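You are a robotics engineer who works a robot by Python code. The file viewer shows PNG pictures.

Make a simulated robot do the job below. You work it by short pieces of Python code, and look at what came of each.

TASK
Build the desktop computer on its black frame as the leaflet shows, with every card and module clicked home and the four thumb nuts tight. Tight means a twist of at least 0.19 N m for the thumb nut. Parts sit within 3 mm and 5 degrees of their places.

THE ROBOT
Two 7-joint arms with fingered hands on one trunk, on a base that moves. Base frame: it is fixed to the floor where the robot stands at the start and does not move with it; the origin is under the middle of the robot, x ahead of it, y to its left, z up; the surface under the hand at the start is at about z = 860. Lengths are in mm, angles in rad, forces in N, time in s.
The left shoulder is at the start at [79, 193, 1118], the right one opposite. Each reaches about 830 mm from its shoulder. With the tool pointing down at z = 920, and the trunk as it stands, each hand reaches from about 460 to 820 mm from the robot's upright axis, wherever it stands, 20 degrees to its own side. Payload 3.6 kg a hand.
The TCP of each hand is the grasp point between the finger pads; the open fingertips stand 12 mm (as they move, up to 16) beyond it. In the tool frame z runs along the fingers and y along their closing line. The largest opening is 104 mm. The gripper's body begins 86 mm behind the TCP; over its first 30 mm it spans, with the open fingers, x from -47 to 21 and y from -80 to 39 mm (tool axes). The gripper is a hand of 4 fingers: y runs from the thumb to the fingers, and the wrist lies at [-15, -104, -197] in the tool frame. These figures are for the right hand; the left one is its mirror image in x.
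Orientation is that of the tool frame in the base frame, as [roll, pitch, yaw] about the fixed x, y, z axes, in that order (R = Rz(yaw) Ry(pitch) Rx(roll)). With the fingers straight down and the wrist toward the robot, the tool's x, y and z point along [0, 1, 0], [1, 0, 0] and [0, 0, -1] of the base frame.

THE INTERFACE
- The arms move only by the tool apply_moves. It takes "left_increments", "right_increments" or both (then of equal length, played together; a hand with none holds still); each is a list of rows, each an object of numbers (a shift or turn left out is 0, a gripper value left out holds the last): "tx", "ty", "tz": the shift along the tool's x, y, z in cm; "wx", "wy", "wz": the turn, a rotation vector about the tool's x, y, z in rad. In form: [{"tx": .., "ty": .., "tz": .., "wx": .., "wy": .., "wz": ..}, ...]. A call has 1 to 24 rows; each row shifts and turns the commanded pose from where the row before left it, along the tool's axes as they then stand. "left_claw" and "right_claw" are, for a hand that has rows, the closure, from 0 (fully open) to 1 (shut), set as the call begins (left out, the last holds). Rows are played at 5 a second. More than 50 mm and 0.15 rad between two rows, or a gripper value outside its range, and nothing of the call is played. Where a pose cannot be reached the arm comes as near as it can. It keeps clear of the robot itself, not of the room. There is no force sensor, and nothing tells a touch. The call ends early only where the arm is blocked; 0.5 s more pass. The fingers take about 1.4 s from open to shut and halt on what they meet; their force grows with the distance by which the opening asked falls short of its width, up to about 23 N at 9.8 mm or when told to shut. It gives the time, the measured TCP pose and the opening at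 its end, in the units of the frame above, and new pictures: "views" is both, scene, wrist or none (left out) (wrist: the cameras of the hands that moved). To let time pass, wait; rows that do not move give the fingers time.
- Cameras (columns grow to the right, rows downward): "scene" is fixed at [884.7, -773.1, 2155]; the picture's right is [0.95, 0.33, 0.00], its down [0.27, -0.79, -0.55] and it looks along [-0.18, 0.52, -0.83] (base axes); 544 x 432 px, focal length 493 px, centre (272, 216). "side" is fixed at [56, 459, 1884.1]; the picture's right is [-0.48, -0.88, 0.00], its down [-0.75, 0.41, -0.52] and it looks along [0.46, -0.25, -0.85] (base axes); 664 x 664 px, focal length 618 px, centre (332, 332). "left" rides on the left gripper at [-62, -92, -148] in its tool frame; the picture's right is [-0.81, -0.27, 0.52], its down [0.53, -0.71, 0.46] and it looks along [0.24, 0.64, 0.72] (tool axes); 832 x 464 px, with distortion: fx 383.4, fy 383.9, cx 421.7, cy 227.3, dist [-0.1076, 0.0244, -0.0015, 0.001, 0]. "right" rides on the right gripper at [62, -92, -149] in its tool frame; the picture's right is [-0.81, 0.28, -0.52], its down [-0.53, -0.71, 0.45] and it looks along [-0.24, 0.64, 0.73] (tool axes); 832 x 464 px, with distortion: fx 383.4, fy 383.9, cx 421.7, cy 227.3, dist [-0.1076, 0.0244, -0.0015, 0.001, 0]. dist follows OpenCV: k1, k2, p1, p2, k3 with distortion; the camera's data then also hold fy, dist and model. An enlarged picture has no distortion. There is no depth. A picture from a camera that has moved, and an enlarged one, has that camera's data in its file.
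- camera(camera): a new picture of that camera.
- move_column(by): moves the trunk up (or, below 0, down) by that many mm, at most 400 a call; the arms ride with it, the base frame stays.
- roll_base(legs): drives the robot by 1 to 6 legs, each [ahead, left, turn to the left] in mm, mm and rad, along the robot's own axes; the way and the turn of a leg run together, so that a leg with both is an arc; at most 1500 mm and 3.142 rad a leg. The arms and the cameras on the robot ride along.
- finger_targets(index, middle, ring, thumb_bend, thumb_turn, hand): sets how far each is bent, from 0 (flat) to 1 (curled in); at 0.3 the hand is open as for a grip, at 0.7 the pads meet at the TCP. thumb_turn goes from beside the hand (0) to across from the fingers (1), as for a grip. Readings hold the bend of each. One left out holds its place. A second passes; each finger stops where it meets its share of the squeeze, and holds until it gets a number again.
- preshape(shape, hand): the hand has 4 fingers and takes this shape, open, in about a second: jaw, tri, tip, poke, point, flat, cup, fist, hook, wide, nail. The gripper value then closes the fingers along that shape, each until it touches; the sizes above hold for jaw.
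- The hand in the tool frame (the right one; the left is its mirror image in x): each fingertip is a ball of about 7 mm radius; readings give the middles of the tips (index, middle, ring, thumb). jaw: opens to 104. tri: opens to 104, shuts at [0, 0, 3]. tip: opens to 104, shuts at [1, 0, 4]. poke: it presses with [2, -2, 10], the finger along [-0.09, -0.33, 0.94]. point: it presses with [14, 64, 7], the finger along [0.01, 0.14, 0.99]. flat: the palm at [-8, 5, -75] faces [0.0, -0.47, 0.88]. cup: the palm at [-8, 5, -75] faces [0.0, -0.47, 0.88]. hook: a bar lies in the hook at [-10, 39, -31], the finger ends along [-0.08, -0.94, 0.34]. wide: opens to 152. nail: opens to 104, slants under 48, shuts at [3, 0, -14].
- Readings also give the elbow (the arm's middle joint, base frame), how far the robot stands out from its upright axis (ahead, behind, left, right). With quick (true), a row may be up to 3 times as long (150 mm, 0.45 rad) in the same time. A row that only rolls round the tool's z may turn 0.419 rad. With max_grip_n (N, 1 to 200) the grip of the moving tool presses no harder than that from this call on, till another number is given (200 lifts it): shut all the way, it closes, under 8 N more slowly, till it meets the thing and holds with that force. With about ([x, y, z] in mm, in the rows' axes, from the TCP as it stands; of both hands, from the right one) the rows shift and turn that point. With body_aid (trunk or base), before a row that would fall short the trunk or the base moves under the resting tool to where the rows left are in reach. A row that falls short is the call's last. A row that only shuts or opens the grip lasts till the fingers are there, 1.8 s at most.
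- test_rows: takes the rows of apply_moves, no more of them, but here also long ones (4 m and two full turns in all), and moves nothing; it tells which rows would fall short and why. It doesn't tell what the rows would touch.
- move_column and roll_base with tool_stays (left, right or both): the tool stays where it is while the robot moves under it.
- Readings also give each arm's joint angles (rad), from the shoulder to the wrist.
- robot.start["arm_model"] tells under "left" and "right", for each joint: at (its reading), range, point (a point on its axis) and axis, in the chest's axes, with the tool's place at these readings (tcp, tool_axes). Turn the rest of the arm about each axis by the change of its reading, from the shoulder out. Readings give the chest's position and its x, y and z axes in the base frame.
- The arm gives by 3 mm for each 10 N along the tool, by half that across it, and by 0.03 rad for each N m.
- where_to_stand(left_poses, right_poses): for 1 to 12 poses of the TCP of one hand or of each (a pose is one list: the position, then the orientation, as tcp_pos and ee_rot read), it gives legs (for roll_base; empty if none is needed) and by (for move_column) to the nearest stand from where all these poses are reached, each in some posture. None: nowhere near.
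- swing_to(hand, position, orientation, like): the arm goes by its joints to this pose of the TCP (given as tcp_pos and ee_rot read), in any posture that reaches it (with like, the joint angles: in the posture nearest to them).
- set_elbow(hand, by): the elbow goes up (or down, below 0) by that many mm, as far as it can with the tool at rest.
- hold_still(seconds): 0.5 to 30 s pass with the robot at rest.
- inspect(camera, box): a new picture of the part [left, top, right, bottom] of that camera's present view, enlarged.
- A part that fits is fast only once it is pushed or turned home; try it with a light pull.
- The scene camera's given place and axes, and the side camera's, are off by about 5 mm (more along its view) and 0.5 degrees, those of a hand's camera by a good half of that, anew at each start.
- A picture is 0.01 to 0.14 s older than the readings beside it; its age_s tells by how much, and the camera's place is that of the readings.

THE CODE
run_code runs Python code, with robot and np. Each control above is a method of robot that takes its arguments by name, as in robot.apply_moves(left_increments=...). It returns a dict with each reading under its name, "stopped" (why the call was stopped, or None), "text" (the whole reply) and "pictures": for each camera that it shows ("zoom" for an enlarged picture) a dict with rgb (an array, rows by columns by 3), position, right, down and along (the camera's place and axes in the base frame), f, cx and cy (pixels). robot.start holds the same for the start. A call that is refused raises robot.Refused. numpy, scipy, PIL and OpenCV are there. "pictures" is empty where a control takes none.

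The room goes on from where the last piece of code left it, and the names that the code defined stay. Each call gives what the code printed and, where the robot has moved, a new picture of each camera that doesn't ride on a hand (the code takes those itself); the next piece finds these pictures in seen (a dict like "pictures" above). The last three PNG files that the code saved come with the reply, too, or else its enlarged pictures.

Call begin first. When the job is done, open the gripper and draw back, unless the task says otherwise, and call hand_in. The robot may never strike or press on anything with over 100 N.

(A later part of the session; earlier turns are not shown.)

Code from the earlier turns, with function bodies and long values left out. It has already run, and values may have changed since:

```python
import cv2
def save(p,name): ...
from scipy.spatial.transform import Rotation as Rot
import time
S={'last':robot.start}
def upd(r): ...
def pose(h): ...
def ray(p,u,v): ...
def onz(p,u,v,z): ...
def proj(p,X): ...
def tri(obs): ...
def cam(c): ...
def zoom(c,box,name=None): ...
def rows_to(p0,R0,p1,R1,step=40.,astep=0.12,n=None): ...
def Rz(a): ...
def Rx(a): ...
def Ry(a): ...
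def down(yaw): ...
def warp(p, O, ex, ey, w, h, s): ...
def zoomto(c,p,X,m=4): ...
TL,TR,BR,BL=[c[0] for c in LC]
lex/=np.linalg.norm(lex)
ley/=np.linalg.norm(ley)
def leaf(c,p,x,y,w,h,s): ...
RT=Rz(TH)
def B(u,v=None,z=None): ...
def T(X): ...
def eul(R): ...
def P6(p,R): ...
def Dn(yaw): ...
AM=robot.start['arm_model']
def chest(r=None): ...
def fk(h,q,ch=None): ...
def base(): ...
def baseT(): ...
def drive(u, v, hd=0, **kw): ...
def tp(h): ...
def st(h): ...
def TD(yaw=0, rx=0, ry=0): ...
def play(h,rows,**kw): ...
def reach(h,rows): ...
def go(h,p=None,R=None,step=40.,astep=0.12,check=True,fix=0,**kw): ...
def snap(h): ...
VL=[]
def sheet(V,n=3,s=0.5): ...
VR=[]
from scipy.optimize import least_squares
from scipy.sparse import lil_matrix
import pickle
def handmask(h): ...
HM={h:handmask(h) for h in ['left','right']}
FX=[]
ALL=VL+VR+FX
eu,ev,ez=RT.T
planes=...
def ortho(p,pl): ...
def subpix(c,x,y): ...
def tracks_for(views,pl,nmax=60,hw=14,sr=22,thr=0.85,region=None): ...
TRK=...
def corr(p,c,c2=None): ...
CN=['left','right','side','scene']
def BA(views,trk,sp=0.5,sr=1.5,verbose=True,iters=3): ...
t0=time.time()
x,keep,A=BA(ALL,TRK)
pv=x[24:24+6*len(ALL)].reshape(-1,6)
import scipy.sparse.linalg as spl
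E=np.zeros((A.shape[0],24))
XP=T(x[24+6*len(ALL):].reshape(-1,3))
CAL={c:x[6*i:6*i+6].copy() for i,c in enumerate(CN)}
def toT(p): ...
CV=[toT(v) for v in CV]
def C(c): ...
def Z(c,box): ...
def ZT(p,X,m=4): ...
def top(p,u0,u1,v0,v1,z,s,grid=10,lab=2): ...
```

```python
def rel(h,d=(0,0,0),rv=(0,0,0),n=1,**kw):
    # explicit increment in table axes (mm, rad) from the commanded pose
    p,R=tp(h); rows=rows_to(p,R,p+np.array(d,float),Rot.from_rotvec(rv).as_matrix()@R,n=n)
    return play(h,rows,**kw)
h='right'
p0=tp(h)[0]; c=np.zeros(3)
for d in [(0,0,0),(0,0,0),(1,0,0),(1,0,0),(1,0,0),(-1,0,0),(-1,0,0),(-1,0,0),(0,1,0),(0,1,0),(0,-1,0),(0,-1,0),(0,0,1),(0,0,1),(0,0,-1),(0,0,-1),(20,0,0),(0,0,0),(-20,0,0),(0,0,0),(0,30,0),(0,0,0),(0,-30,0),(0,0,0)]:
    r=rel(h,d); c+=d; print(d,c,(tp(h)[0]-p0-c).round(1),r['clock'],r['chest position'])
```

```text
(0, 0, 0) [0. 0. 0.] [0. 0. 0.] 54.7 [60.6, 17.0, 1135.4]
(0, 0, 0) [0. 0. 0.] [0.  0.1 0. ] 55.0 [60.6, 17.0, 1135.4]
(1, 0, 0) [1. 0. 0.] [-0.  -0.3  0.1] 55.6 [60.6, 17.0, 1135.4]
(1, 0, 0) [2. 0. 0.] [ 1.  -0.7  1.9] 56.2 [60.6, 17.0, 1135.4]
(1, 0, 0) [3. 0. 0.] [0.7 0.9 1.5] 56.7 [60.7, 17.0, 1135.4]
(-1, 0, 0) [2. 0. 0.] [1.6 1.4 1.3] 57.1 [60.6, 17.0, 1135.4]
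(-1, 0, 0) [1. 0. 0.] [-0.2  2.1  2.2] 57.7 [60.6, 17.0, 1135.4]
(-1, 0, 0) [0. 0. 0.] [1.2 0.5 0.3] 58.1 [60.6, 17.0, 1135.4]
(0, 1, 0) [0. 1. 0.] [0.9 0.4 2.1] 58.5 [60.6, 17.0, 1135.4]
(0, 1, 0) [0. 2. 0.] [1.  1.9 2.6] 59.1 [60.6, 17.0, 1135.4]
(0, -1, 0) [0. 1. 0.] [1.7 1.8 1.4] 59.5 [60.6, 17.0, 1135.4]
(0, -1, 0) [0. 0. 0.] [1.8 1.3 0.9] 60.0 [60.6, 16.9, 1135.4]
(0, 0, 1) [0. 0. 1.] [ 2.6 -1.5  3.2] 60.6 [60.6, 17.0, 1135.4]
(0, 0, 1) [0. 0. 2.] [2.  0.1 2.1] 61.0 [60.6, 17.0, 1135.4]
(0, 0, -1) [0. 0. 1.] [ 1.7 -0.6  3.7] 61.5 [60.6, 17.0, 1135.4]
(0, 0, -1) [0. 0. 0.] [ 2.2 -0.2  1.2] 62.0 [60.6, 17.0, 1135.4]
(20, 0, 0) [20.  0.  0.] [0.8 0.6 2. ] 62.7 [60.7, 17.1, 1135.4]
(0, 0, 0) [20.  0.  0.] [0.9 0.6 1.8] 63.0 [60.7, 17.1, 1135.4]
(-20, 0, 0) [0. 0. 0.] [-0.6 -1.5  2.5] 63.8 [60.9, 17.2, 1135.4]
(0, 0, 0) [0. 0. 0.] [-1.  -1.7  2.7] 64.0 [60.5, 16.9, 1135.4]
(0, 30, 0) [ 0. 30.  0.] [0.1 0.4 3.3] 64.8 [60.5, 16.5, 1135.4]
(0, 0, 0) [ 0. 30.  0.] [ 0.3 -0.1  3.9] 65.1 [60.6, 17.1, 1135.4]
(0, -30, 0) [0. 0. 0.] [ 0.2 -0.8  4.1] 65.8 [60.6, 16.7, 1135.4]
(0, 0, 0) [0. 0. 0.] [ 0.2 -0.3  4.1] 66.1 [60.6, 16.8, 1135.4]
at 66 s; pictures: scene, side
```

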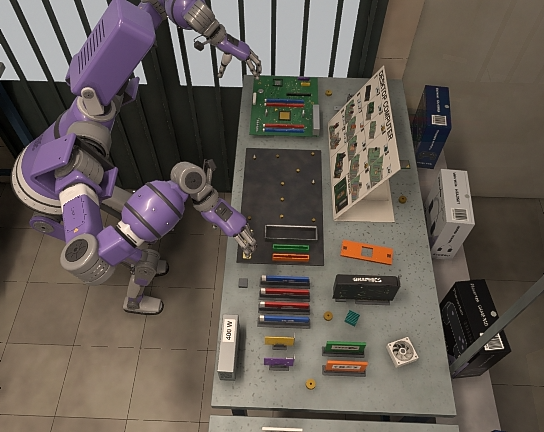

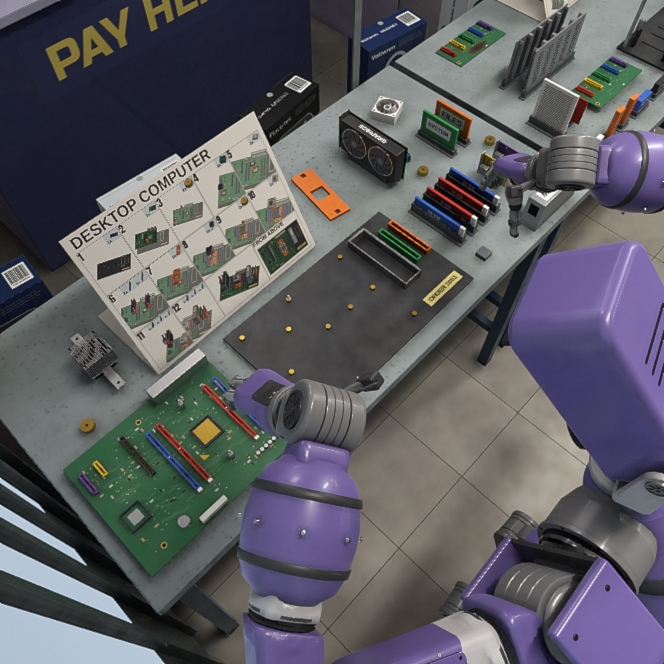

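```python
PLT=[(T(pl[1]),T(pl[2])) for pl in planes]
LM=[dict(X=XP[i],k=t[0],ex=PLT[t[0]][0],ey=PLT[t[0]][1],views=[CV[o[0]] for o in keep[i]]) for i,t in enumerate(TRK) if len(keep[i])>=5]
LM=[l for l in LM if l['k']==1 or (l['k']==0 and abs(l['X'][2]-878.3)<1) or (l['k']>=2 and (abs(l['X'][2]-858.9)<1 or abs(l['X'][2]-875.7)<1))]
print(len(LM))
def gray(p):
    if 'g' not in p: p['g']=cv2.cvtColor(p['rgb'],cv2.COLOR_RGB2GRAY).astype(np.float32)
    return p['g']
def patch(p,X,ex,ey,hw,s):
    a=np.arange(-hw,hw+1)/s; gx,gy=np.meshgrid(a,a)
    uv=(proj(p,X+gx.reshape(-1,1)*ex+gy.reshape(-1,1)*ey).reshape(2*hw+1,2*hw+1,2)-.5).astype(np.float32)
    H,W=p['rgb'].shape[:2]
    if uv.min()<1 or uv[...,0].max()>W-2 or uv[...,1].max()>H-2: return None
    return cv2.GaussianBlur(cv2.remap(gray(p),uv[...,0],uv[...,1],cv2.INTER_CUBIC),(0,0),1.0)
def matchLM(p,lms,sr=8,thr=0.85,hw=13,s=2.0):
    out=[]; H,W=p['rgb'].shape[:2]
    for l in lms:
        X=l['X']; d=X-p['position']
        if d@p['along']<0.4*np.linalg.norm(d): continue
        u,v=proj(p,X)
        if not(8<u<W-8 and 8<v<H-8): continue
        d/=np.linalg.norm(d)
        ref=max(l['views'],key=lambda r:(X-r['position'])@d/np.linalg.norm(X-r['position']))
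        t=patch(ref,X,l['ex'],l['ey'],hw,s); w=patch(p,X,l['ex'],l['ey'],hw+sr,s)
        if t is None or w is None: continue
        c=cv2.matchTemplate(w,t,cv2.TM_CCOEFF_NORMED); _,mx,_,(a,b)=cv2.minMaxLoc(c)
        if mx<thr or a in(0,2*sr) or b in(0,2*sr): continue
        a,b=subpix(c,a,b); out.append((X,proj(p,X+l['ex']*(a-sr)/s+l['ey']*(b-sr)/s)))
    return out
def locate(p,lms=None,sp=0.7,sr=1.5,verbose=False):
    m=matchLM(p,LM if lms is None else lms)
    if len(m)<5:
        q=dict(p); q['nLM']=len(m); q['dc']=np.zeros(6); return q
    X=np.array([a for a,_ in m]); U=np.array([b for _,b in m]); sg=0.35*p['f']/383 if p['cam'] in HM else 1
    c=np.zeros(6); w=np.ones(len(m))
    for it in range(4):
        c=least_squares(lambda c:np.concatenate([((proj(corr(p,c),X)-U)/sg*w[:,None]).ravel(),c/np.array([sp]*3+[sr]*3)]),c).x
        e=np.linalg.norm(proj(corr(p,c),X)-U,axis=1)/sg; w=1/np.sqrt(1+(e/1.5)**2)
    q=corr(p,c); q['nLM']=len(m); q['dc']=c; q['err']=np.median(e)*sg
    if 'tcp' in p:
        M0=np.stack([p['right'],p['down'],p['along']],1); M1=np.stack([q['right'],q['down'],q['along']],1); D=M1@M0.T
        q['tcp']=(q['position']+D@(p['tcp'][0]-p['position']),D@p['tcp'][1])
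    if verbose: print('locate',len(m),c.round(2),round(q['err'],2))
    return q
h='right'
go(h,(500,-200,1020),TD(0))
q0=locate(C(h),verbose=True); p0=q0['tcp'][0]; c=np.zeros(3)
for d in [(0,0,0),(1,0,0),(1,0,0),(1,0,0),(-1,0,0),(-1,0,0),(-1,0,0),(0,1,0),(0,1,0),(0,-1,0),(0,-1,0),(0,0,1),(0,0,1),(0,0,-1),(0,0,-1),(20,0,0),(0,0,0),(-20,0,0),(0,0,0),(0,0,-10),(0,0,-10),(0,0,20)]:
    r=rel(h,d); c+=d; q=locate(C(h)); print(d,'read',(tp(h)[0]-p0-c).round(1),'vis',(q['tcp'][0]-p0-c).round(2),q['nLM'])
```

```text
351
locate 113 [-0.48 -0.03  0.27 -0.54 -1.08 -1.98] 0.14
(0, 0, 0) read [ 0.1 -0.5  0.8] vis [-0.01 -0.28  0.38] 113
(1, 0, 0) read [ 0.5 -1.1  1.4] vis [ 0.37 -1.26  0.71] 113
(1, 0, 0) read [-0.5 -1.1  1.3] vis [-0.58 -1.26  0.68] 114
(1, 0, 0) read [ 0.4 -2.   0.7] vis [ 0.03 -0.88  1.03] 111
(-1, 0, 0) read [ 1.5 -1.9  0.7] vis [ 1.09 -0.77  1.02] 111
(-1, 0, 0) read [ 2.  -1.6 -0.6] vis [ 1.75 -0.13 -0.3 ] 111
(-1, 0, 0) read [ 2.   0.  -0.2] vis [1.91 1.1  0.24] 111
(0, 1, 0) read [ 1.4 -1.6  1.2] vis [ 1.08 -2.68  1.1 ] 114
(0, 1, 0) read [ 1.3 -2.6  1.1] vis [ 1.04 -3.63  0.95] 113
(0, -1, 0) read [ 0.8 -3.2  0.9] vis [ 1.17 -2.65  0.49] 112
(0, -1, 0) read [ 1.9 -2.1  0.8] vis [ 2.36 -3.04 -0.07] 112
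(0, 0, 1) read [ 1.2 -2.4  0.8] vis [ 1.38 -1.72  0.36] 113
(0, 0, 1) read [ 1.  -1.3  0.2] vis [ 1.53 -0.79 -0.14] 113
(0, 0, -1) read [ 0.3 -2.5  0.6] vis [ 0.18 -1.82  1.38] 111
(0, 0, -1) read [ 1.9 -1.8  1.4] vis [ 2.85 -1.48  1.11] 112
(20, 0, 0) read [ 0.4 -0.8  2.7] vis [-0.36 -0.44  2.29] 114
(0, 0, 0) read [ 0.8 -0.6  2.6] vis [-0.17 -0.32  2.29] 116
(-20, 0, 0) read [-1.3 -1.2  1.4] vis [-1.4  -1.77  1.14] 113
(0, 0, 0) read [-0.5 -0.4  1.5] vis [-0.04 -0.1   0.81] 113
(0, 0, -10) read [-0.1 -1.1  0.7] vis [-1.29 -0.16  0.85] 99
(0, 0, -10) read [-1.5 -1.3  1.6] vis [-0.79 -0.71  1.93] 92
(0, 0, 20) read [-1.9 -1.2 -1.6] vis [-1.99 -0.13 -1.78] 110
at 78 s; pictures: scene, side
```

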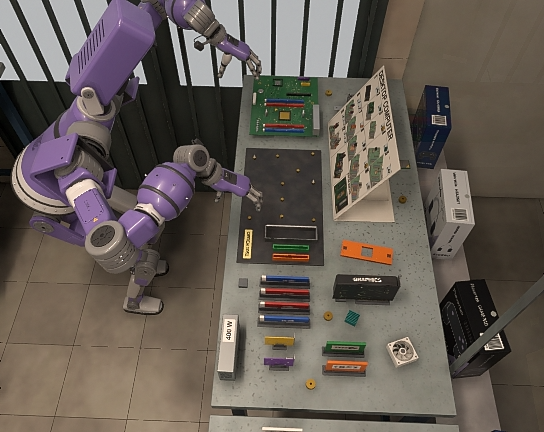

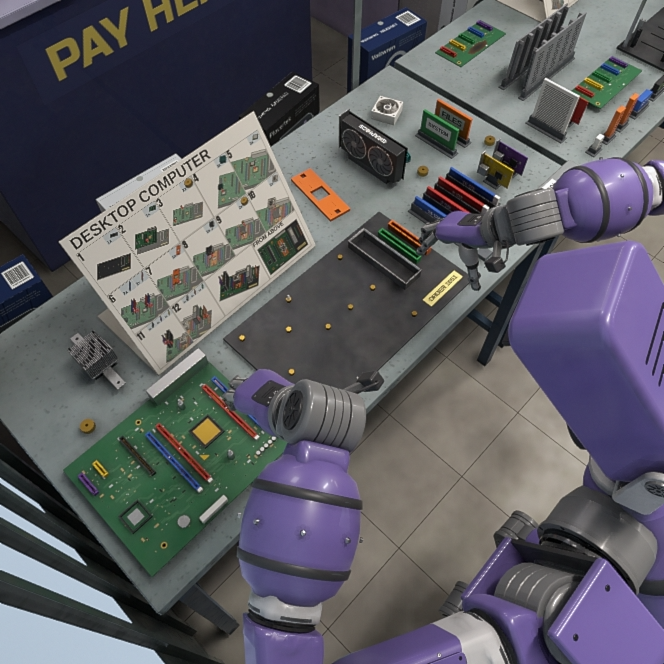

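```python
Z0=[dict(tx=0.)]
def claw(h,c,n=1,**kw):
    r=upd(robot.apply_moves(**{h+'_increments':Z0*n,h+'_claw':float(c)},**kw)); return r
def shape(h,s): return upd(robot.preshape(shape=s,hand=h))
def tips(h): return np.array(S['last'][h+'_fingertips'])
h='right'; go(h,(520,-200,1050),TD(0))
FT={}; ims=[]
for s in ['jaw','tri','tip','nail']:
    shape(h,s); FT[s]=[]
    for c in [0,0.3,0.5,0.6,0.7,0.8,0.9,1.0]:
        r=claw(h,c); FT[s].append((c,r[h+'_width'],tips(h))); print(s,c,r[h+'_width'],r[h+'_fingertips'],r[h+'_bend'])
        if c==0.7:
            p=C('right'); q=C('scene'); z=ZT(q,[tp(h)[0]+d for d in [(70,70,-20),(-130,-70,130),(70,-70,-20),(-130,70,130)]])
            ims.append(np.hstack([p['rgb'][100:464,250:650],cv2.resize(z['rgb'],(458,364))]))
shape(h,'jaw')
save(sheet(ims,2,0.75),'a.png')
```

```text
jaw 0 103.7 [[6.1, 57.5, 2.1], [-10.9, 58.9, 4.2], [-28.0, 59.5, -0.2], [-0.1, -58.4, 1.5]] [0.3, 0.3, 0.3, 0.3, 0.97]
jaw 0.3 70.9 [[6.1, 43.3, 3.9], [-11.6, 44.4, 4.1], [-27.4, 43.5, -0.2], [0.8, -43.2, 2.9]] [0.42, 0.42, 0.42, 0.44, 0.99]
jaw 0.5 51.2 [[6.5, 32.4, 4.0], [-10.5, 33.2, 4.1], [-26.9, 32.8, 0.3], [0.4, -32.9, 3.0]] [0.5, 0.5, 0.5, 0.5, 1.0]
jaw 0.6 41.9 [[5.8, 28.4, 4.0], [-11.3, 29.0, 3.6], [-27.2, 28.6, 0.5], [0.3, -28.0, 3.2]] [0.54, 0.54, 0.54, 0.54, 1.0]
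jaw 0.7 32.3 [[6.2, 23.5, 4.1], [-10.8, 22.9, 3.8], [-27.1, 24.1, 0.3], [0.0, -23.4, 3.7]] [0.58, 0.58, 0.58, 0.57, 1.0]
jaw 0.8 20.1 [[6.0, 17.3, 4.4], [-10.7, 18.2, 4.7], [-27.0, 17.9, 0.0], [0.8, -17.9, 3.4]] [0.62, 0.62, 0.62, 0.62, 1.0]
jaw 0.9 9.5 [[6.0, 12.1, 4.9], [-11.0, 12.4, 3.8], [-27.2, 12.7, 0.0], [0.4, -12.9, 2.6]] [0.65, 0.66, 0.66, 0.66, 1.0]
jaw 1.0 0.1 [[5.7, 3.8, 4.1], [-11.6, 3.1, 3.0], [-26.3, 3.3, -0.4], [-0.2, -4.1, 2.0]] [0.7, 0.71, 0.71, 0.7, 1.0]
tri 0 98.6 [[9.2, 59.2, 3.4], [-9.1, 59.0, 3.5], [-24.8, -6.8, -54.9], [0.0, -59.1, 2.1]] [0.3, 0.3, 0.95, 0.33, 0.97]
tri 0.3 72.3 [[9.2, 44.2, 4.4], [-9.1, 43.6, 4.0], [-24.8, -7.6, -55.6], [-0.2, -44.0, 3.3]] [0.41, 0.42, 0.95, 0.43, 0.99]
tri 0.5 51.1 [[9.0, 32.5, 3.5], [-9.6, 33.4, 3.6], [-24.8, -7.1, -54.3], [-0.4, -33.0, 4.0]] [0.5, 0.5, 0.95, 0.5, 1.0]
tri 0.6 40.1 [[8.4, 27.1, 4.3], [-9.7, 27.2, 3.9], [-24.8, -7.1, -54.3], [0.2, -24.4, 1.5]] [0.55, 0.55, 0.95, 0.55, 1.0]
tri 0.7 31.4 [[8.1, 21.8, 4.1], [-8.8, 22.2, 2.9], [-24.8, -7.1, -54.3], [0.4, -24.0, 2.1]] [0.58, 0.59, 0.95, 0.57, 1.0]
tri 0.8 20.2 [[8.4, 17.1, 4.5], [-9.3, 17.3, 3.8], [-25.1, -7.1, -55.3], [0.0, -16.9, 2.8]] [0.62, 0.62, 0.95, 0.62, 1.0]
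tri 0.9 10.8 [[8.3, 10.2, 2.7], [-9.1, 10.5, 2.5], [-24.8, -7.1, -56.4], [0.9, -8.1, 1.1]] [0.7, 0.69, 0.96, 0.66, 1.0]
tri 1.0 0.0 [[8.3, 3.9, 4.3], [-10.1, 2.1, 2.6], [-25.5, -8.0, -57.7], [-0.3, -2.3, 1.8]] [0.71, 0.71, 0.97, 0.7, 1.0]
tip 0 92.4 [[0.0, 58.4, 2.4], [-9.5, -3.8, -47.4], [-24.9, -7.4, -54.8], [-0.5, -59.2, 1.0]] [0.31, 0.93, 0.95, 0.34, 0.97]
tip 0.3 73.6 [[0.5, 44.8, 3.6], [-9.5, -3.8, -47.4], [-24.0, -7.1, -56.0], [0.4, -43.4, 3.6]] [0.41, 0.93, 0.95, 0.43, 1.0]
tip 0.5 51.4 [[-0.2, 33.2, 3.8], [-9.5, -3.8, -47.4], [-24.0, -7.1, -56.0], [0.1, -33.8, 2.4]] [0.5, 0.93, 0.95, 0.5, 1.0]
tip 0.6 42.4 [[0.1, 27.1, 4.5], [-9.5, -3.8, -47.4], [-25.0, -7.4, -55.6], [0.4, -28.8, 3.2]] [0.54, 0.93, 0.95, 0.53, 1.0]
tip 0.7 27.9 [[0.7, 21.1, 4.2], [-9.5, -3.8, -47.4], [-24.1, -7.6, -55.1], [0.3, -21.0, 2.9]] [0.59, 0.93, 0.95, 0.6, 1.0]
tip 0.8 19.9 [[0.1, 16.7, 5.0], [-8.0, -3.7, -47.1], [-24.3, -6.7, -56.2], [0.8, -17.7, 2.4]] [0.63, 0.93, 0.95, 0.63, 1.0]
tip 0.9 12.8 [[0.7, 7.9, 2.1], [-9.5, -3.7, -48.0], [-25.0, -7.8, -55.5], [-0.2, -9.7, 1.9]] [0.7, 0.94, 0.96, 0.65, 1.0]
tip 1.0 0.3 [[2.0, 5.1, 3.4], [-9.5, -3.7, -48.0], [-25.4, -6.8, -56.8], [0.0, -4.3, 4.1]] [0.7, 0.94, 0.96, 0.7, 1.0]
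nail 0 93.9 [[-0.5, 57.2, 2.1], [-9.2, -4.0, -46.3], [-24.9, -7.2, -56.3], [-0.4, -61.0, 1.3]] [0.31, 0.93, 0.95, 0.15, 0.98]
nail 0.3 73.9 [[-0.3, 44.0, 4.2], [-9.2, -4.0, -46.3], [-24.5, -7.0, -54.8], [-0.5, -44.0, 3.3]] [0.41, 0.93, 0.95, 0.41, 1.0]
nail 0.5 53.9 [[0.9, 31.6, -9.6], [-8.3, -4.3, -48.1], [-25.6, -7.0, -55.6], [0.6, -32.2, -10.2]] [0.58, 0.94, 0.96, 0.38, 1.0]
nail 0.6 42.1 [[0.8, 27.5, -13.7], [-9.5, -3.7, -47.1], [-25.6, -7.0, -55.6], [0.9, -29.2, -15.2]] [0.64, 0.93, 0.95, 0.41, 1.0]
nail 0.7 31.6 [[1.8, 22.3, -13.7], [-9.5, -3.7, -47.1], [-25.6, -7.0, -55.6], [1.7, -24.1, -14.8]] [0.7, 0.93, 0.95, 0.5, 1.0]
nail 0.8 21.3 [[2.9, 16.2, -14.0], [-9.5, -3.7, -47.1], [-24.2, -7.6, -55.2], [2.8, -19.3, -15.4]] [0.72, 0.93, 0.95, 0.5, 1.0]
nail 0.9 10.3 [[3.3, 12.3, -13.9], [-9.5, -3.7, -47.1], [-24.2, -7.6, -55.2], [3.2, -12.5, -15.0]] [0.74, 0.93, 0.95, 0.5, 1.0]
nail 1.0 0.1 [[3.5, 4.0, -14.0], [-8.1, -3.6, -48.1], [-24.9, -6.8, -56.1], [2.9, -7.2, -14.5]] [0.76, 0.93, 0.95, 0.52, 1.0]
at 118 s; pictures: scene, side, a.png
```

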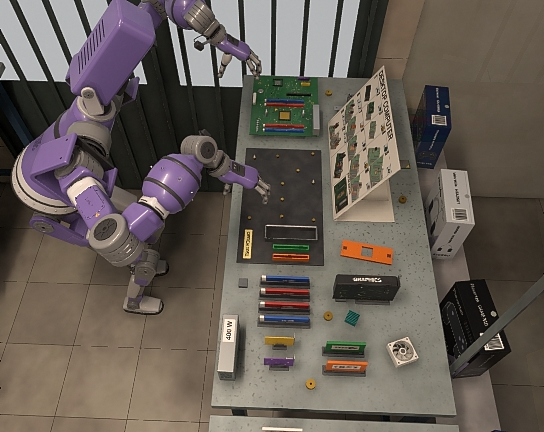

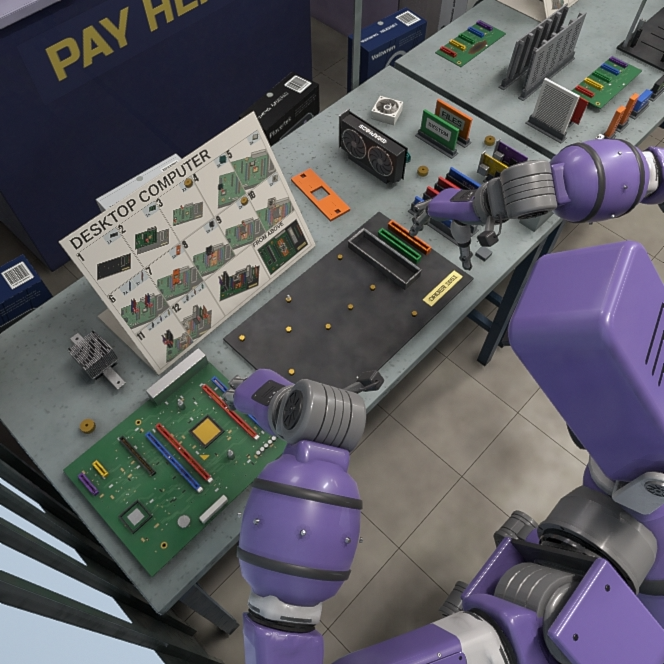

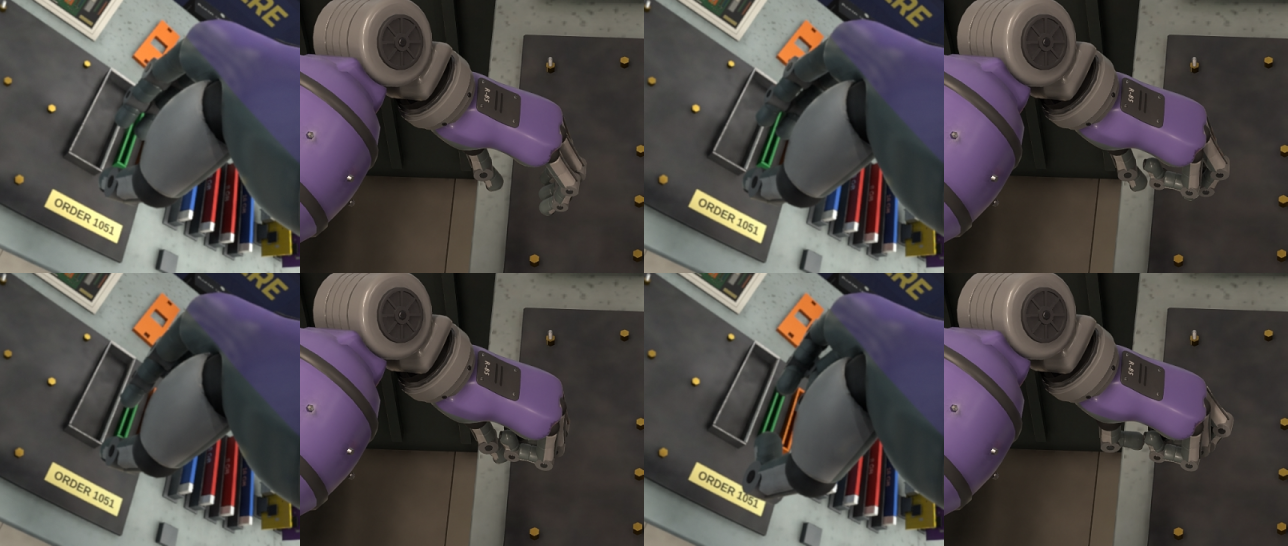

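```python
MNT={}
for h,v in (('left',VL[0]),('right',VR[0])):
    Ms=[];ps=[]
    for v in (VL if h=='left' else VR):
        q=corr(v,CAL[h]); p,R=v['tcp']; Ms.append(R.T@np.stack([q['right'],q['down'],q['along']],1)); ps.append(R.T@(q['position']-p))
    MNT[h]=(np.mean(ps,0),Rot.from_matrix(Ms).mean().as_matrix()); print(h,MNT[h],np.std(ps,0))
def vcam(h,p,R):
    o,M=MNT[h]; M=R@M
    return dict(position=p+R@o,right=M[:,0],down=M[:,1],along=M[:,2],f=383.4,fy=383.9,cx=421.7,cy=227.3,dist=np.array([-0.1076,0.0244,-0.0015,0.001,0.]),cam=h,rgb=np.zeros((464,832,3),np.uint8))
def lookpos(h,X,R,d,px=None):
    px=px or ((600,220) if h=='left' else (240,220))
    o,r=ray(vcam(h,np.zeros(3),R),*px); return np.array(X,float)-o-r*d
go('right',(560,-100,1030),TD(0))
R=TD(-20,-40,0); p=lookpos('left',(560,-100,1060),R,300,(600,130)); print(p,vcam('left',p,R)['position'])
go('left',p,R); st('left')
ims=[]
for s,c in [('jaw',0.8),('jaw',0.5),('tip',0.75),('nail',0.7)]:
    shape('right',s); claw('right',c); q=C('left'); P,Rr=tp('right')
    z=ZT(q,[P+Rr@np.array(d) for d in [(0,-90,25),(0,90,25),(0,-90,-110),(0,90,-110)]])
    im=warp(z,P+Rr@np.array([0,90,-110]),-Rr[:,1],Rr[:,2],180,135,3.3).copy()
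    for t in tips('right'):
        uv=proj(z,P+Rr@t); o,d=ray(z,*uv); X=o+d*((P-o)@Rr[:,0])/(d@Rr[:,0]); X=Rr.T@(X-P)
        cv2.circle(im,(int((90-X[1])*3.3),int((X[2]+110)*3.3)),int(7*3.3),(255,255,0),1)
    for y in range(-80,81,10):
        for zz in range(-100,21,10): cv2.circle(im,(int((90-y)*3.3),int((zz+110)*3.3)),2 if y==0 or zz==0 else 1,(255,0,0),-1)
    ims.append(im)
shape('right','jaw')
save(sheet(ims,2,1),'a.png')
```

```text
left (array([ -63.034,  -91.581, -148.596]), array([[-0.811,  0.532,  0.244],
       [-0.276, -0.715,  0.642],
       [ 0.516,  0.454,  0.727]])) [0.73  0.814 0.612]
right (array([  62.569,  -95.122, -149.669]), array([[-0.81 , -0.532, -0.246],
       [ 0.272, -0.713,  0.647],
       [-0.519,  0.457,  0.722]])) [0.891 1.111 0.631]
[ 520.618   72.359 1015.591] [ 413.002  146.494 1147.362]
left uvz [ 519.1   73.4 1015.9] rpy [-38.7 -12.6 -15.8] w 103.5 q [ 2.22  1.12 -1.63  2.09  1.47 -0.51  0.94] elb [ 241.  457. 1132.]
at 134 s; pictures: scene, side, a.png
```

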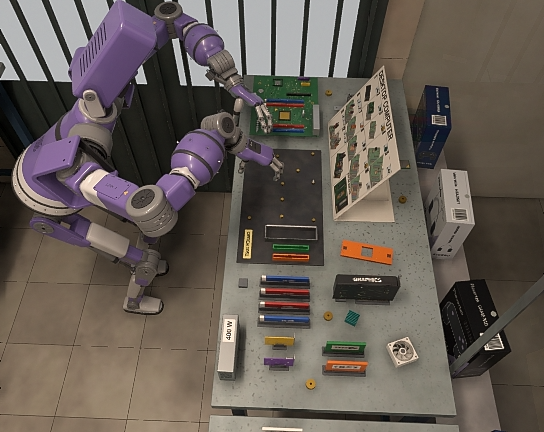

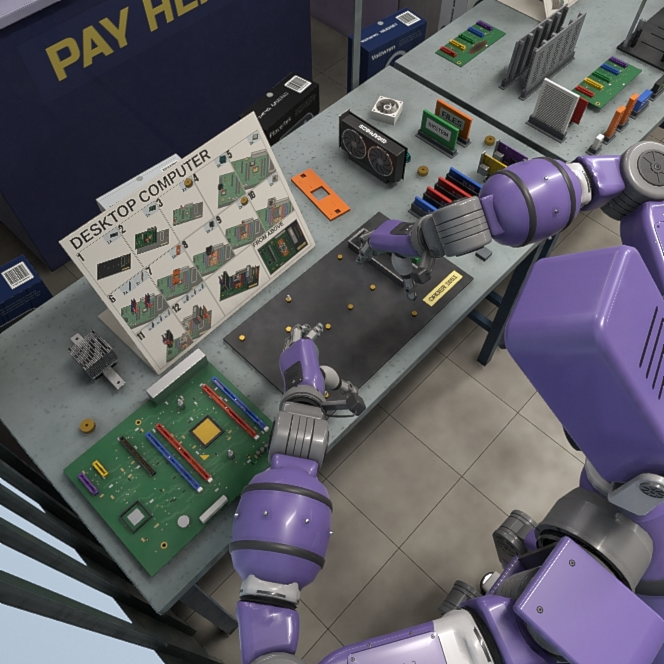

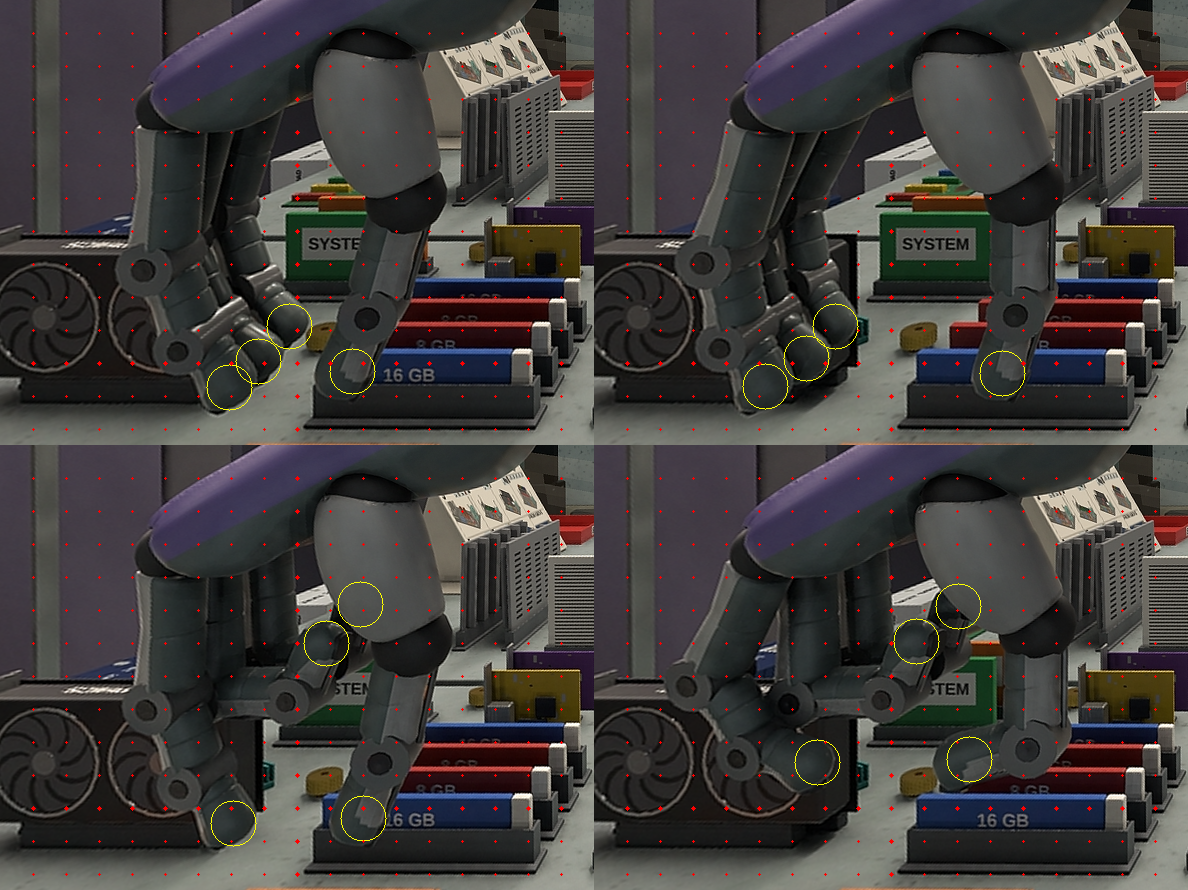

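```python
go('left',(480,200,1080),TD(0)); go('right',(520,-200,1080),TD(0))
# fast FK/IK in table frame
AX={h:np.array([a/np.linalg.norm(a) for a in np.array(AM[h]['axis'])]) for h in AM}; PT={h:np.array(AM[h]['point']) for h in AM}
QA={h:np.array(AM[h]['at']) for h in AM}; QR={h:np.array(AM[h]['range']) for h in AM}
def rod(a,t):
    K=np.array([[0,-a[2],a[1]],[a[2],0,-a[0]],[-a[1],a[0],0]]); return np.eye(3)+np.sin(t)*K+(1-np.cos(t))*K@K
def FK(h,q,ch):
    cp,cR=ch; R=cR.copy(); t=cp.copy(); pts=np.zeros((7,3)); axs=np.zeros((7,3))
    for i in range(7):
        p=PT[h][i]; pts[i]=R@p+t; axs[i]=R@AX[h][i]; Ri=rod(AX[h][i],q[i]-QA[h][i]); t=t+R@(p-Ri@p); R=R@Ri
    return R@np.array(AM[h]['tcp'])+t,R@np.array(AM[h]['tool_axes']).T,pts,axs
def CH(u,v,hd,z=1134):
    zs=[1048,1134,1230,1314]; xx=np.interp(z,zs,[79.6,65,43.4,-12]); pit=np.interp(z,zs,[35.9,31.2,23.2,7])
    return np.array([u,v,0.])+Rz(hd)@[xx,0,z], Rz(hd)@Ry(pit)
def chT():
    p,R=chest(); return T(p),RT.T@R
def qnow(h): return np.array(S['last'][h+'_joint angles'])
def IK(h,p,R,ch,q0,iters=60,null=0.05):
    q=np.array(q0,float); lo,hi=QR[h].T; mid=(lo+hi)/2; half=(hi-lo)/2
    for it in range(iters):
        P,Rr,pts,axs=FK(h,q,ch); e=np.concatenate([(p-P)/300,Rot.from_matrix(R@Rr.T).as_rotvec()])
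        J=np.vstack([np.cross(axs,P-pts).T/300,axs.T]); n=np.linalg.norm(e)
        if n>0.3: e*=0.3/n
        Ji=J.T@np.linalg.inv(J@J.T+1e-3*np.eye(6)); g=-((q-mid)/half)**7
        q=np.clip(q+Ji@e+(null*4 if it<iters-10 else 0)*(np.eye(7)-Ji@J)@g,lo+.005,hi-.005)
    P,Rr,pts,axs=FK(h,q,ch)
    return q,np.linalg.norm(P-p)+300*Rot.from_matrix(R@Rr.T).magnitude(),np.min(np.minimum(q-lo,hi-q)),pts
t0=time.time(); res=[]
for u0 in [60,100,140,180]:
  for v0 in [-100,-50,0]:
    for hd in [0,10,20,30]:
        ch=CH(u0,v0,hd,1100); mm=[];el=-999
        for h,P in [('left',(522,355,888)),('right',(745,283,902))]:
            q=qnow(h)
            for d in [(0,0,0),(0,-180,40),(-6,-364,5)]:
                q,e,m,pts=IK(h,np.array(P)+d,TD(-1),ch,q,40); mm.append(m if e<2 else -1)
                if h=='left': el=max(el,pts[3][1])
        res.append((min(mm),u0,v0,hd,el,np.round(mm,2)))
res.sort(key=lambda r:-r[0]); print(time.time()-t0)
for r in res[:10]: print(r)
```

```text
6.959760904312134
(np.float64(0.3802700333251412), 100, -50, 30, np.float64(467.00102696838786), array([0.62, 0.38, 0.41, 0.42, 0.51, 0.5 ]))
(np.float64(0.2439161550520289), 100, 0, 30, np.float64(512.0422805251045), array([0.52, 0.38, 0.24, 0.62, 0.5 , 0.47]))
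(np.float64(0.23253055117342125), 100, 0, 20, np.float64(519.7514958133559), array([0.38, 0.23, 0.42, 0.31, 0.57, 0.59]))
(np.float64(0.22686489836907206), 60, -50, 30, np.float64(456.8475093887003), array([0.78, 0.55, 0.38, 0.23, 0.59, 0.65]))
(np.float64(0.2245122227813341), 140, -50, 30, np.float64(472.6618538246353), array([0.48, 0.22, 0.33, 0.47, 0.45, 0.34]))
(np.float64(0.2233533532443818), 60, 0, 30, np.float64(500.3445584212841), array([0.68, 0.54, 0.22, 0.58, 0.57, 0.64]))
(np.float64(0.2205255039910643), 140, 0, 30, np.float64(519.8792671511677), array([0.37, 0.22, 0.25, 0.55, 0.44, 0.31]))
(np.float64(0.209778006953632), 140, -100, 30, np.float64(423.5360489187802), array([0.61, 0.26, 0.25, 0.21, 0.47, 0.4 ]))
(np.float64(0.1120772633961944), 180, -100, 30, np.float64(422.71895031217065), array([0.49, 0.11, 0.11, 0.28, 0.42, 0.26]))
(np.float64(0.08709333422105736), 140, -50, 20, np.float64(474.09402112726866), array([0.36, 0.09, 0.21, 0.12, 0.52, 0.47]))
at 137 s; pictures: scene, side
```

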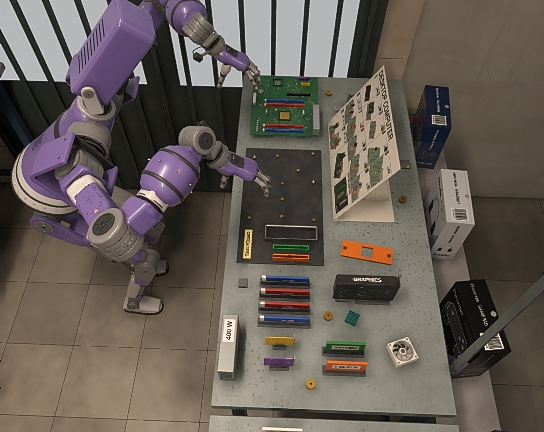

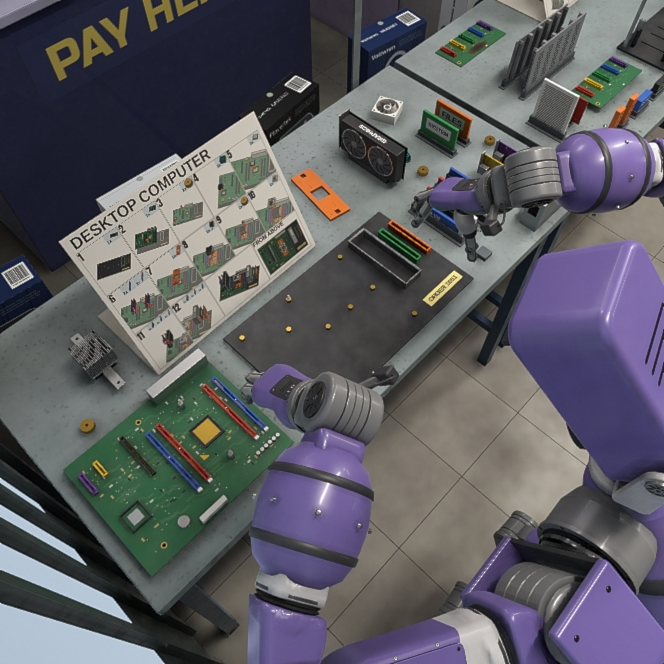

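```python
def bbax(p,X):
    d=np.array(X,float)-p['position']; d/=np.linalg.norm(d); ex=np.cross(d,[0,0,1.]); ex/=np.linalg.norm(ex); return ex,np.cross(d,ex)
def bb(p,X,w=30,s=10,marks=(),lines=(),live=False,cross=True,label=None):
    X=np.array(X,float); ex,ey=bbax(p,X); O=X-ex*w/2-ey*w/2
    if live: 
        z=ZT(p,[O,O+ex*w,O+ey*w,O+ex*w+ey*w])
        for k in ['position','right','down','along']: z[k]=p[k]
    else: z=p
    im=warp(z,O,ex,ey,w,w,s).copy(); N=im.shape[0]; n=np.cross(ex,ey)
    def px(Y):
        d=np.array(Y,float)-p['position']; Q=p['position']+d*((X-p['position'])@n)/(d@n); return ((Q-O)@ex*s-.5,(Q-O)@ey*s-.5)
    if cross:
        for a,b in [((N//2,0),(N//2,12)),((N//2,N-12),(N//2,N)),((0,N//2),(12,N//2)),((N-12,N//2),(N,N//2))]: cv2.line(im,a,b,(255,255,0),1)
        cv2.circle(im,(N//2,N//2),1,(255,0,0),-1)
    for Y in marks:
        a,b=px(Y); cv2.drawMarker(im,(int(round(a)),int(round(b))),(255,0,255),cv2.MARKER_CROSS,7,1)
    for L in lines:
        pts=np.array([px(Y) for Y in L]); cv2.polylines(im,[(pts*16).astype(np.int32)],False,(0,255,255),1,cv2.LINE_AA,4)
    cv2.putText(im,label or p['cam'],(3,12),0,0.45,(255,255,0),1,cv2.LINE_AA)
    return im
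def bbtri(X,obs,w=30,s=10):
    # obs: (view, px, py) in its own tile
    X=np.array(X,float); A=np.zeros((3,3)); b=np.zeros(3); Rr=[]
    for p,a,c in obs:
        ex,ey=bbax(p,X); Y=X+ex*(a/s-w/2)+ey*(c/s-w/2); d=Y-p['position']; d/=np.linalg.norm(d); M=np.eye(3)-np.outer(d,d); A+=M; b+=M@Y; Rr.append((Y,M))
    Y=np.linalg.solve(A,b); return Y.round(2),[round(float(np.linalg.norm(M@(Y-o))),2) for o,M in Rr]
def circ(X,r,n=32): a=np.linspace(0,2*np.pi,n+1); return np.array(X,float)+np.stack([r*np.cos(a),r*np.sin(a),0*a],1)
def rect(X,a,b,yaw=0): return np.array(X,float)+np.array([[a,b,0],[a,-b,0],[-a,-b,0],[-a,b,0],[a,b,0]])/2@Rz(yaw).T
go('left',(480,260,980),TD(0)); go('right',(520,-130,1000),TD(0))
V=[locate(C('left'),verbose=True),locate(C('right'),verbose=True),C('side'),C('scene')]
S1=np.array([727.5,-17.7,890]); S2=S1+[538.3-734.8,446-345.2,0]
save(sheet([bb(v,X,30,10,live=True) for X in (S1,S2) for v in V],4,1),'a.png')
```

```text
locate 117 [-0.41 -0.05 -0.21 -1.06 -0.06 -0.52] 0.09
locate 169 [-0.03  1.74 -0.28  0.56 -0.35 -1.05] 0.12
Traceback (most recent call last):
  File "code23", line 7, in bb
    z=ZT(p,[O,O+ex*w,O+ey*w,O+ex*w+ey*w])
  File "code17", line 19, in ZT
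    return Z(p['cam'],[max(0,uv[:,0].min()-m),max(0,uv[:,1].min()-m),min(W,uv[:,0].max()+m),min(H,uv[:,1].max()+m)])
  File "code17", line 14, in Z
    p=toT(corr(zoom(c,box),CAL[c])); p['cam']=c
               ~~~~^^^^^^^
  File "code3", line 39, in zoom
    p=robot.inspect(camera=c,box=[int(b) for b in box])['pictures']['zoom']
      ~~~~~~~~~~~~~^^^^^^^^^^^^^^^^^^^^^^^^^^^^^^^^^^^^
Refused: -7 is not a number from 0 to 464
at 144 s; pictures: scene, side
```

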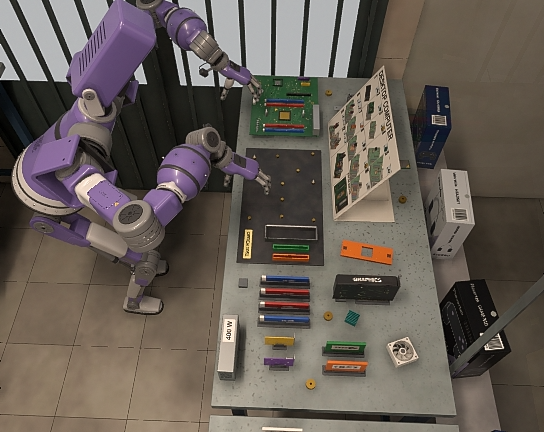

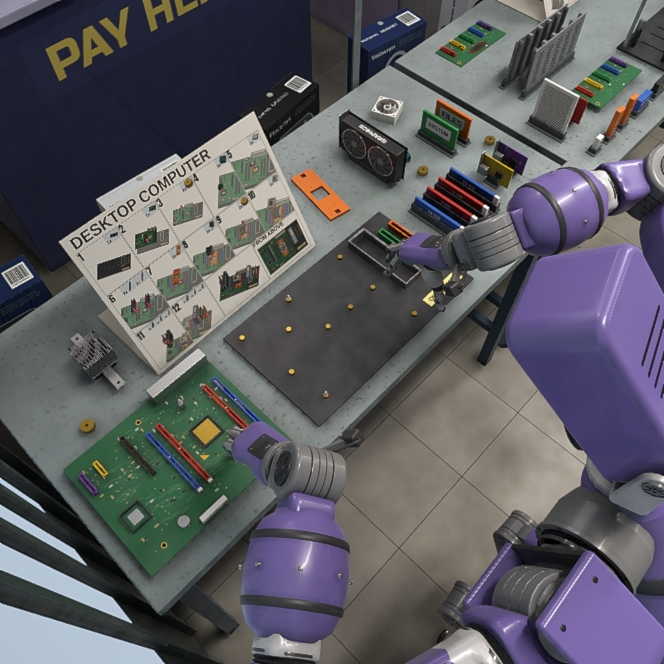

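```python
def ZT(p,X,m=4):
    uv=np.atleast_2d(proj(p,X)); H,W=p['rgb'].shape[:2]
    b=[max(0,uv[:,0].min()-m),max(0,uv[:,1].min()-m),min(W,uv[:,0].max()+m),min(H,uv[:,1].max()+m)]
    if b[2]-b[0]<10 or b[3]-b[1]<10: return dict(p)
    try: z=Z(p['cam'],b)
    except robot.Refused as e: print('zoom refused',e); return dict(p)
    for k in ['position','right','down','along','tcp']:
        if k in p: z[k]=p[k]
    return z
go('left',(520,170,990),TD(0))
V=[locate(C('left'),verbose=True),locate(C('right'),verbose=True),C('side'),C('scene')]
save(sheet([bb(v,X,30,10,live=True) for X in (S1,S2) for v in V],4,1),'a.png')
```

```text
locate 199 [-0.54  0.11  0.7   0.06  1.48  0.08] 0.09
locate 166 [ 0.    1.69 -0.29  0.55 -0.39 -1.02] 0.11
at 150 s; pictures: scene, side, a.png
```

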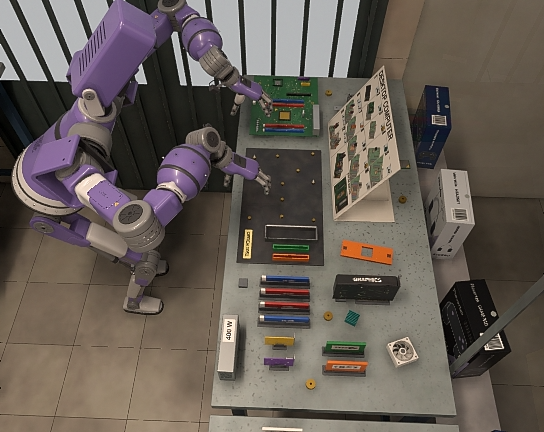

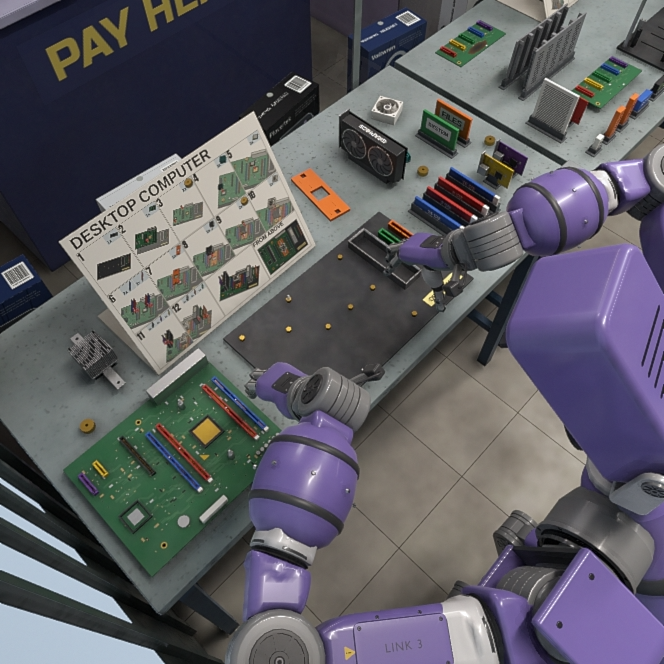

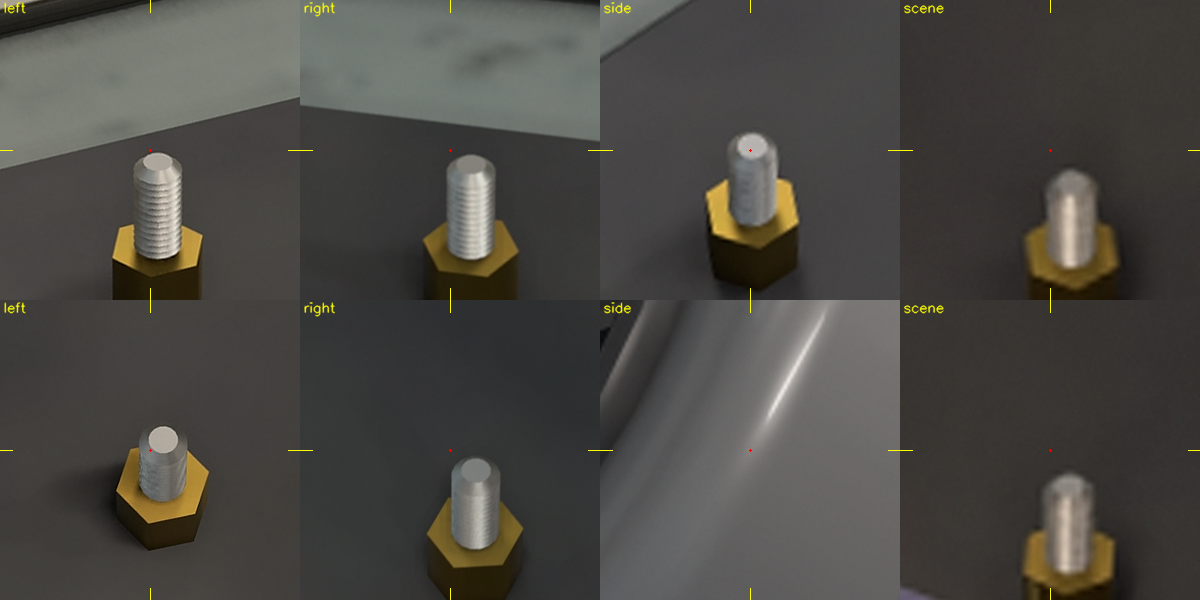

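```python
a=bbtri(S1,[(V[0],157.5,161),(V[1],171,164),(V[2],152.5,147),(V[3],172,179)]); print(a)
b=bbtri(S2,[(V[0],163,140),(V[1],176,170),(V[3],168,183)]); print(b)
print(bbtri(S1,[(V[0],157.5,248),(V[1],171,248),(V[2],152.5,211),(V[3],172,254)]))
print(bbtri(S2,[(V[0],162.5,184),(V[1],175.5,235),(V[3],169,260)]))
ST1,ST2=a[0],b[0]; print(np.linalg.norm((ST1-ST2)[:2]),np.degrees(np.arctan2(*(ST1-ST2)[[1,0]])))
go('left',(470,300,990),TD(35)); st('left')
V=[locate(C('left'),verbose=True),C('side'),C('scene')]
H1=np.array([734.8,345.2,878.3]); H2=np.array([538.3,446,878.3]); IO=np.array([735,303,910.5]); CN24=np.array([517,329,890.])
save(sheet([bb(v,X,20,10,live=True) for X in (H1,H2,IO,CN24) for v in V],6,1),'a.png')
```

```text
(array([729.4 , -19.4 , 886.86]), [0.12, 0.14, 0.14, 0.22])
(array([532.92,  81.28, 887.16]), [0.02, 0.05, 0.03])
(array([729.52, -19.55, 875.24]), [0.18, 0.02, 0.11, 0.09])
(array([533.  ,  81.28, 875.27]), [0.02, 0.07, 0.06])
220.77330635744894 -27.13144428986978
left uvz [471.5 299.5 989.1] rpy [-0.1  0.1 35.1] w 103.5 q [ 2.57  1.24 -1.81  2.26  1.15 -1.63  1.57] elb [ 197.  474. 1164.]
locate 61 [ 0.88  0.21  0.45 -0.9  -0.55  0.07] 0.13
at 156 s; pictures: scene, side, a.png
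```

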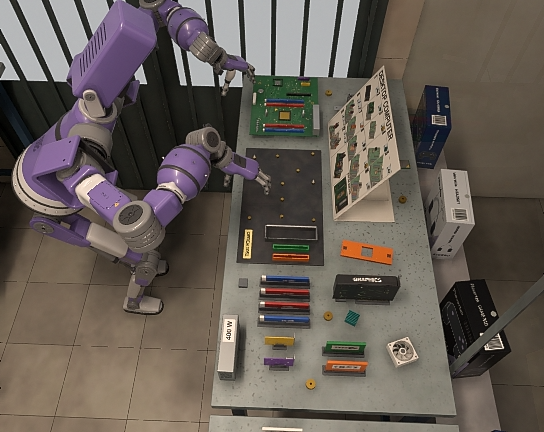

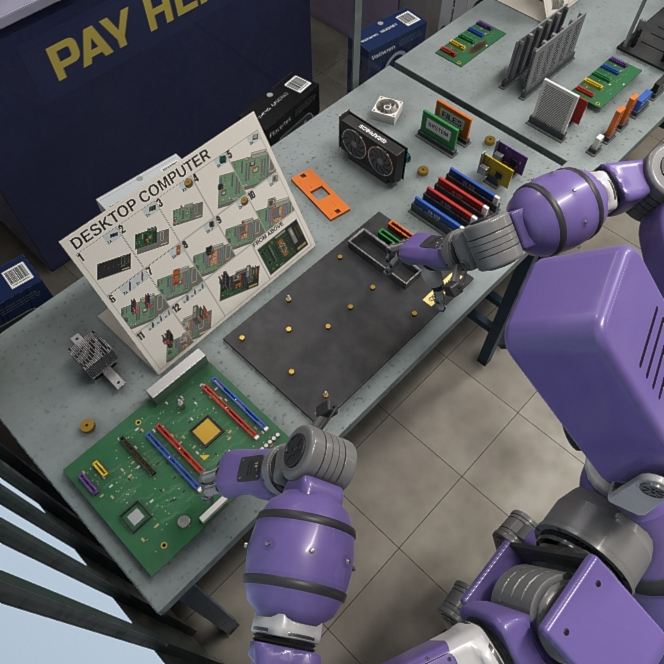

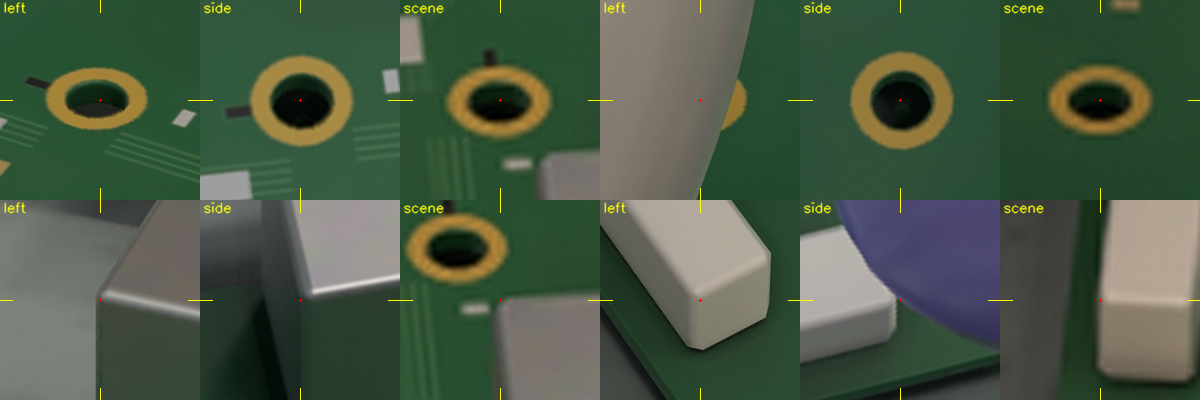

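```python
Xl=np.array([l['X'] for l in LM if l['k']==1]); c=np.linalg.lstsq(np.c_[Xl[:,1],Xl[:,2]-900,np.ones(len(Xl))],Xl[:,0],rcond=None)[0]; print('leaflet u=',c); LEAF=c
go('left',(490,170,1050),TD(0)); go('right',(500,-160,1050),TD(0))
r=drive(100,-50,30)
shape('left','tri'); shape('right','tri'); claw('left',0.68); claw('right',0.62)
st('left'); st('right')
for h in ['left','right']:
    q=locate(C(h),sp=3,sr=5,verbose=True)
```

```text
leaflet u= [ -0.002   0.577 810.57 ]
base (array([ 99.496, -51.044]), np.float64(30.07115901147607)) None
left uvz [ 435.6  340.1 1050.9] rpy [-0.1 -0.1 29.6] w 32.9 q [ 2.61  1.   -1.68  2.18  1.36 -1.42  1.19] elb [  93.  455. 1208.]
right uvz [ 610.6   59.7 1046.7] rpy [-0.3  0.  29.7] w 40.1 q [ 2.6   0.95 -1.7   2.15 -1.79  1.41 -1.92] elb [ 540. -291. 1212.]
locate 60 [ 0.64  0.97 -0.41  0.02  0.37  0.03] 0.12
locate 164 [0.51 0.57 1.07 1.13 0.65 0.42] 0.15
at 169 s; pictures: scene, side
```

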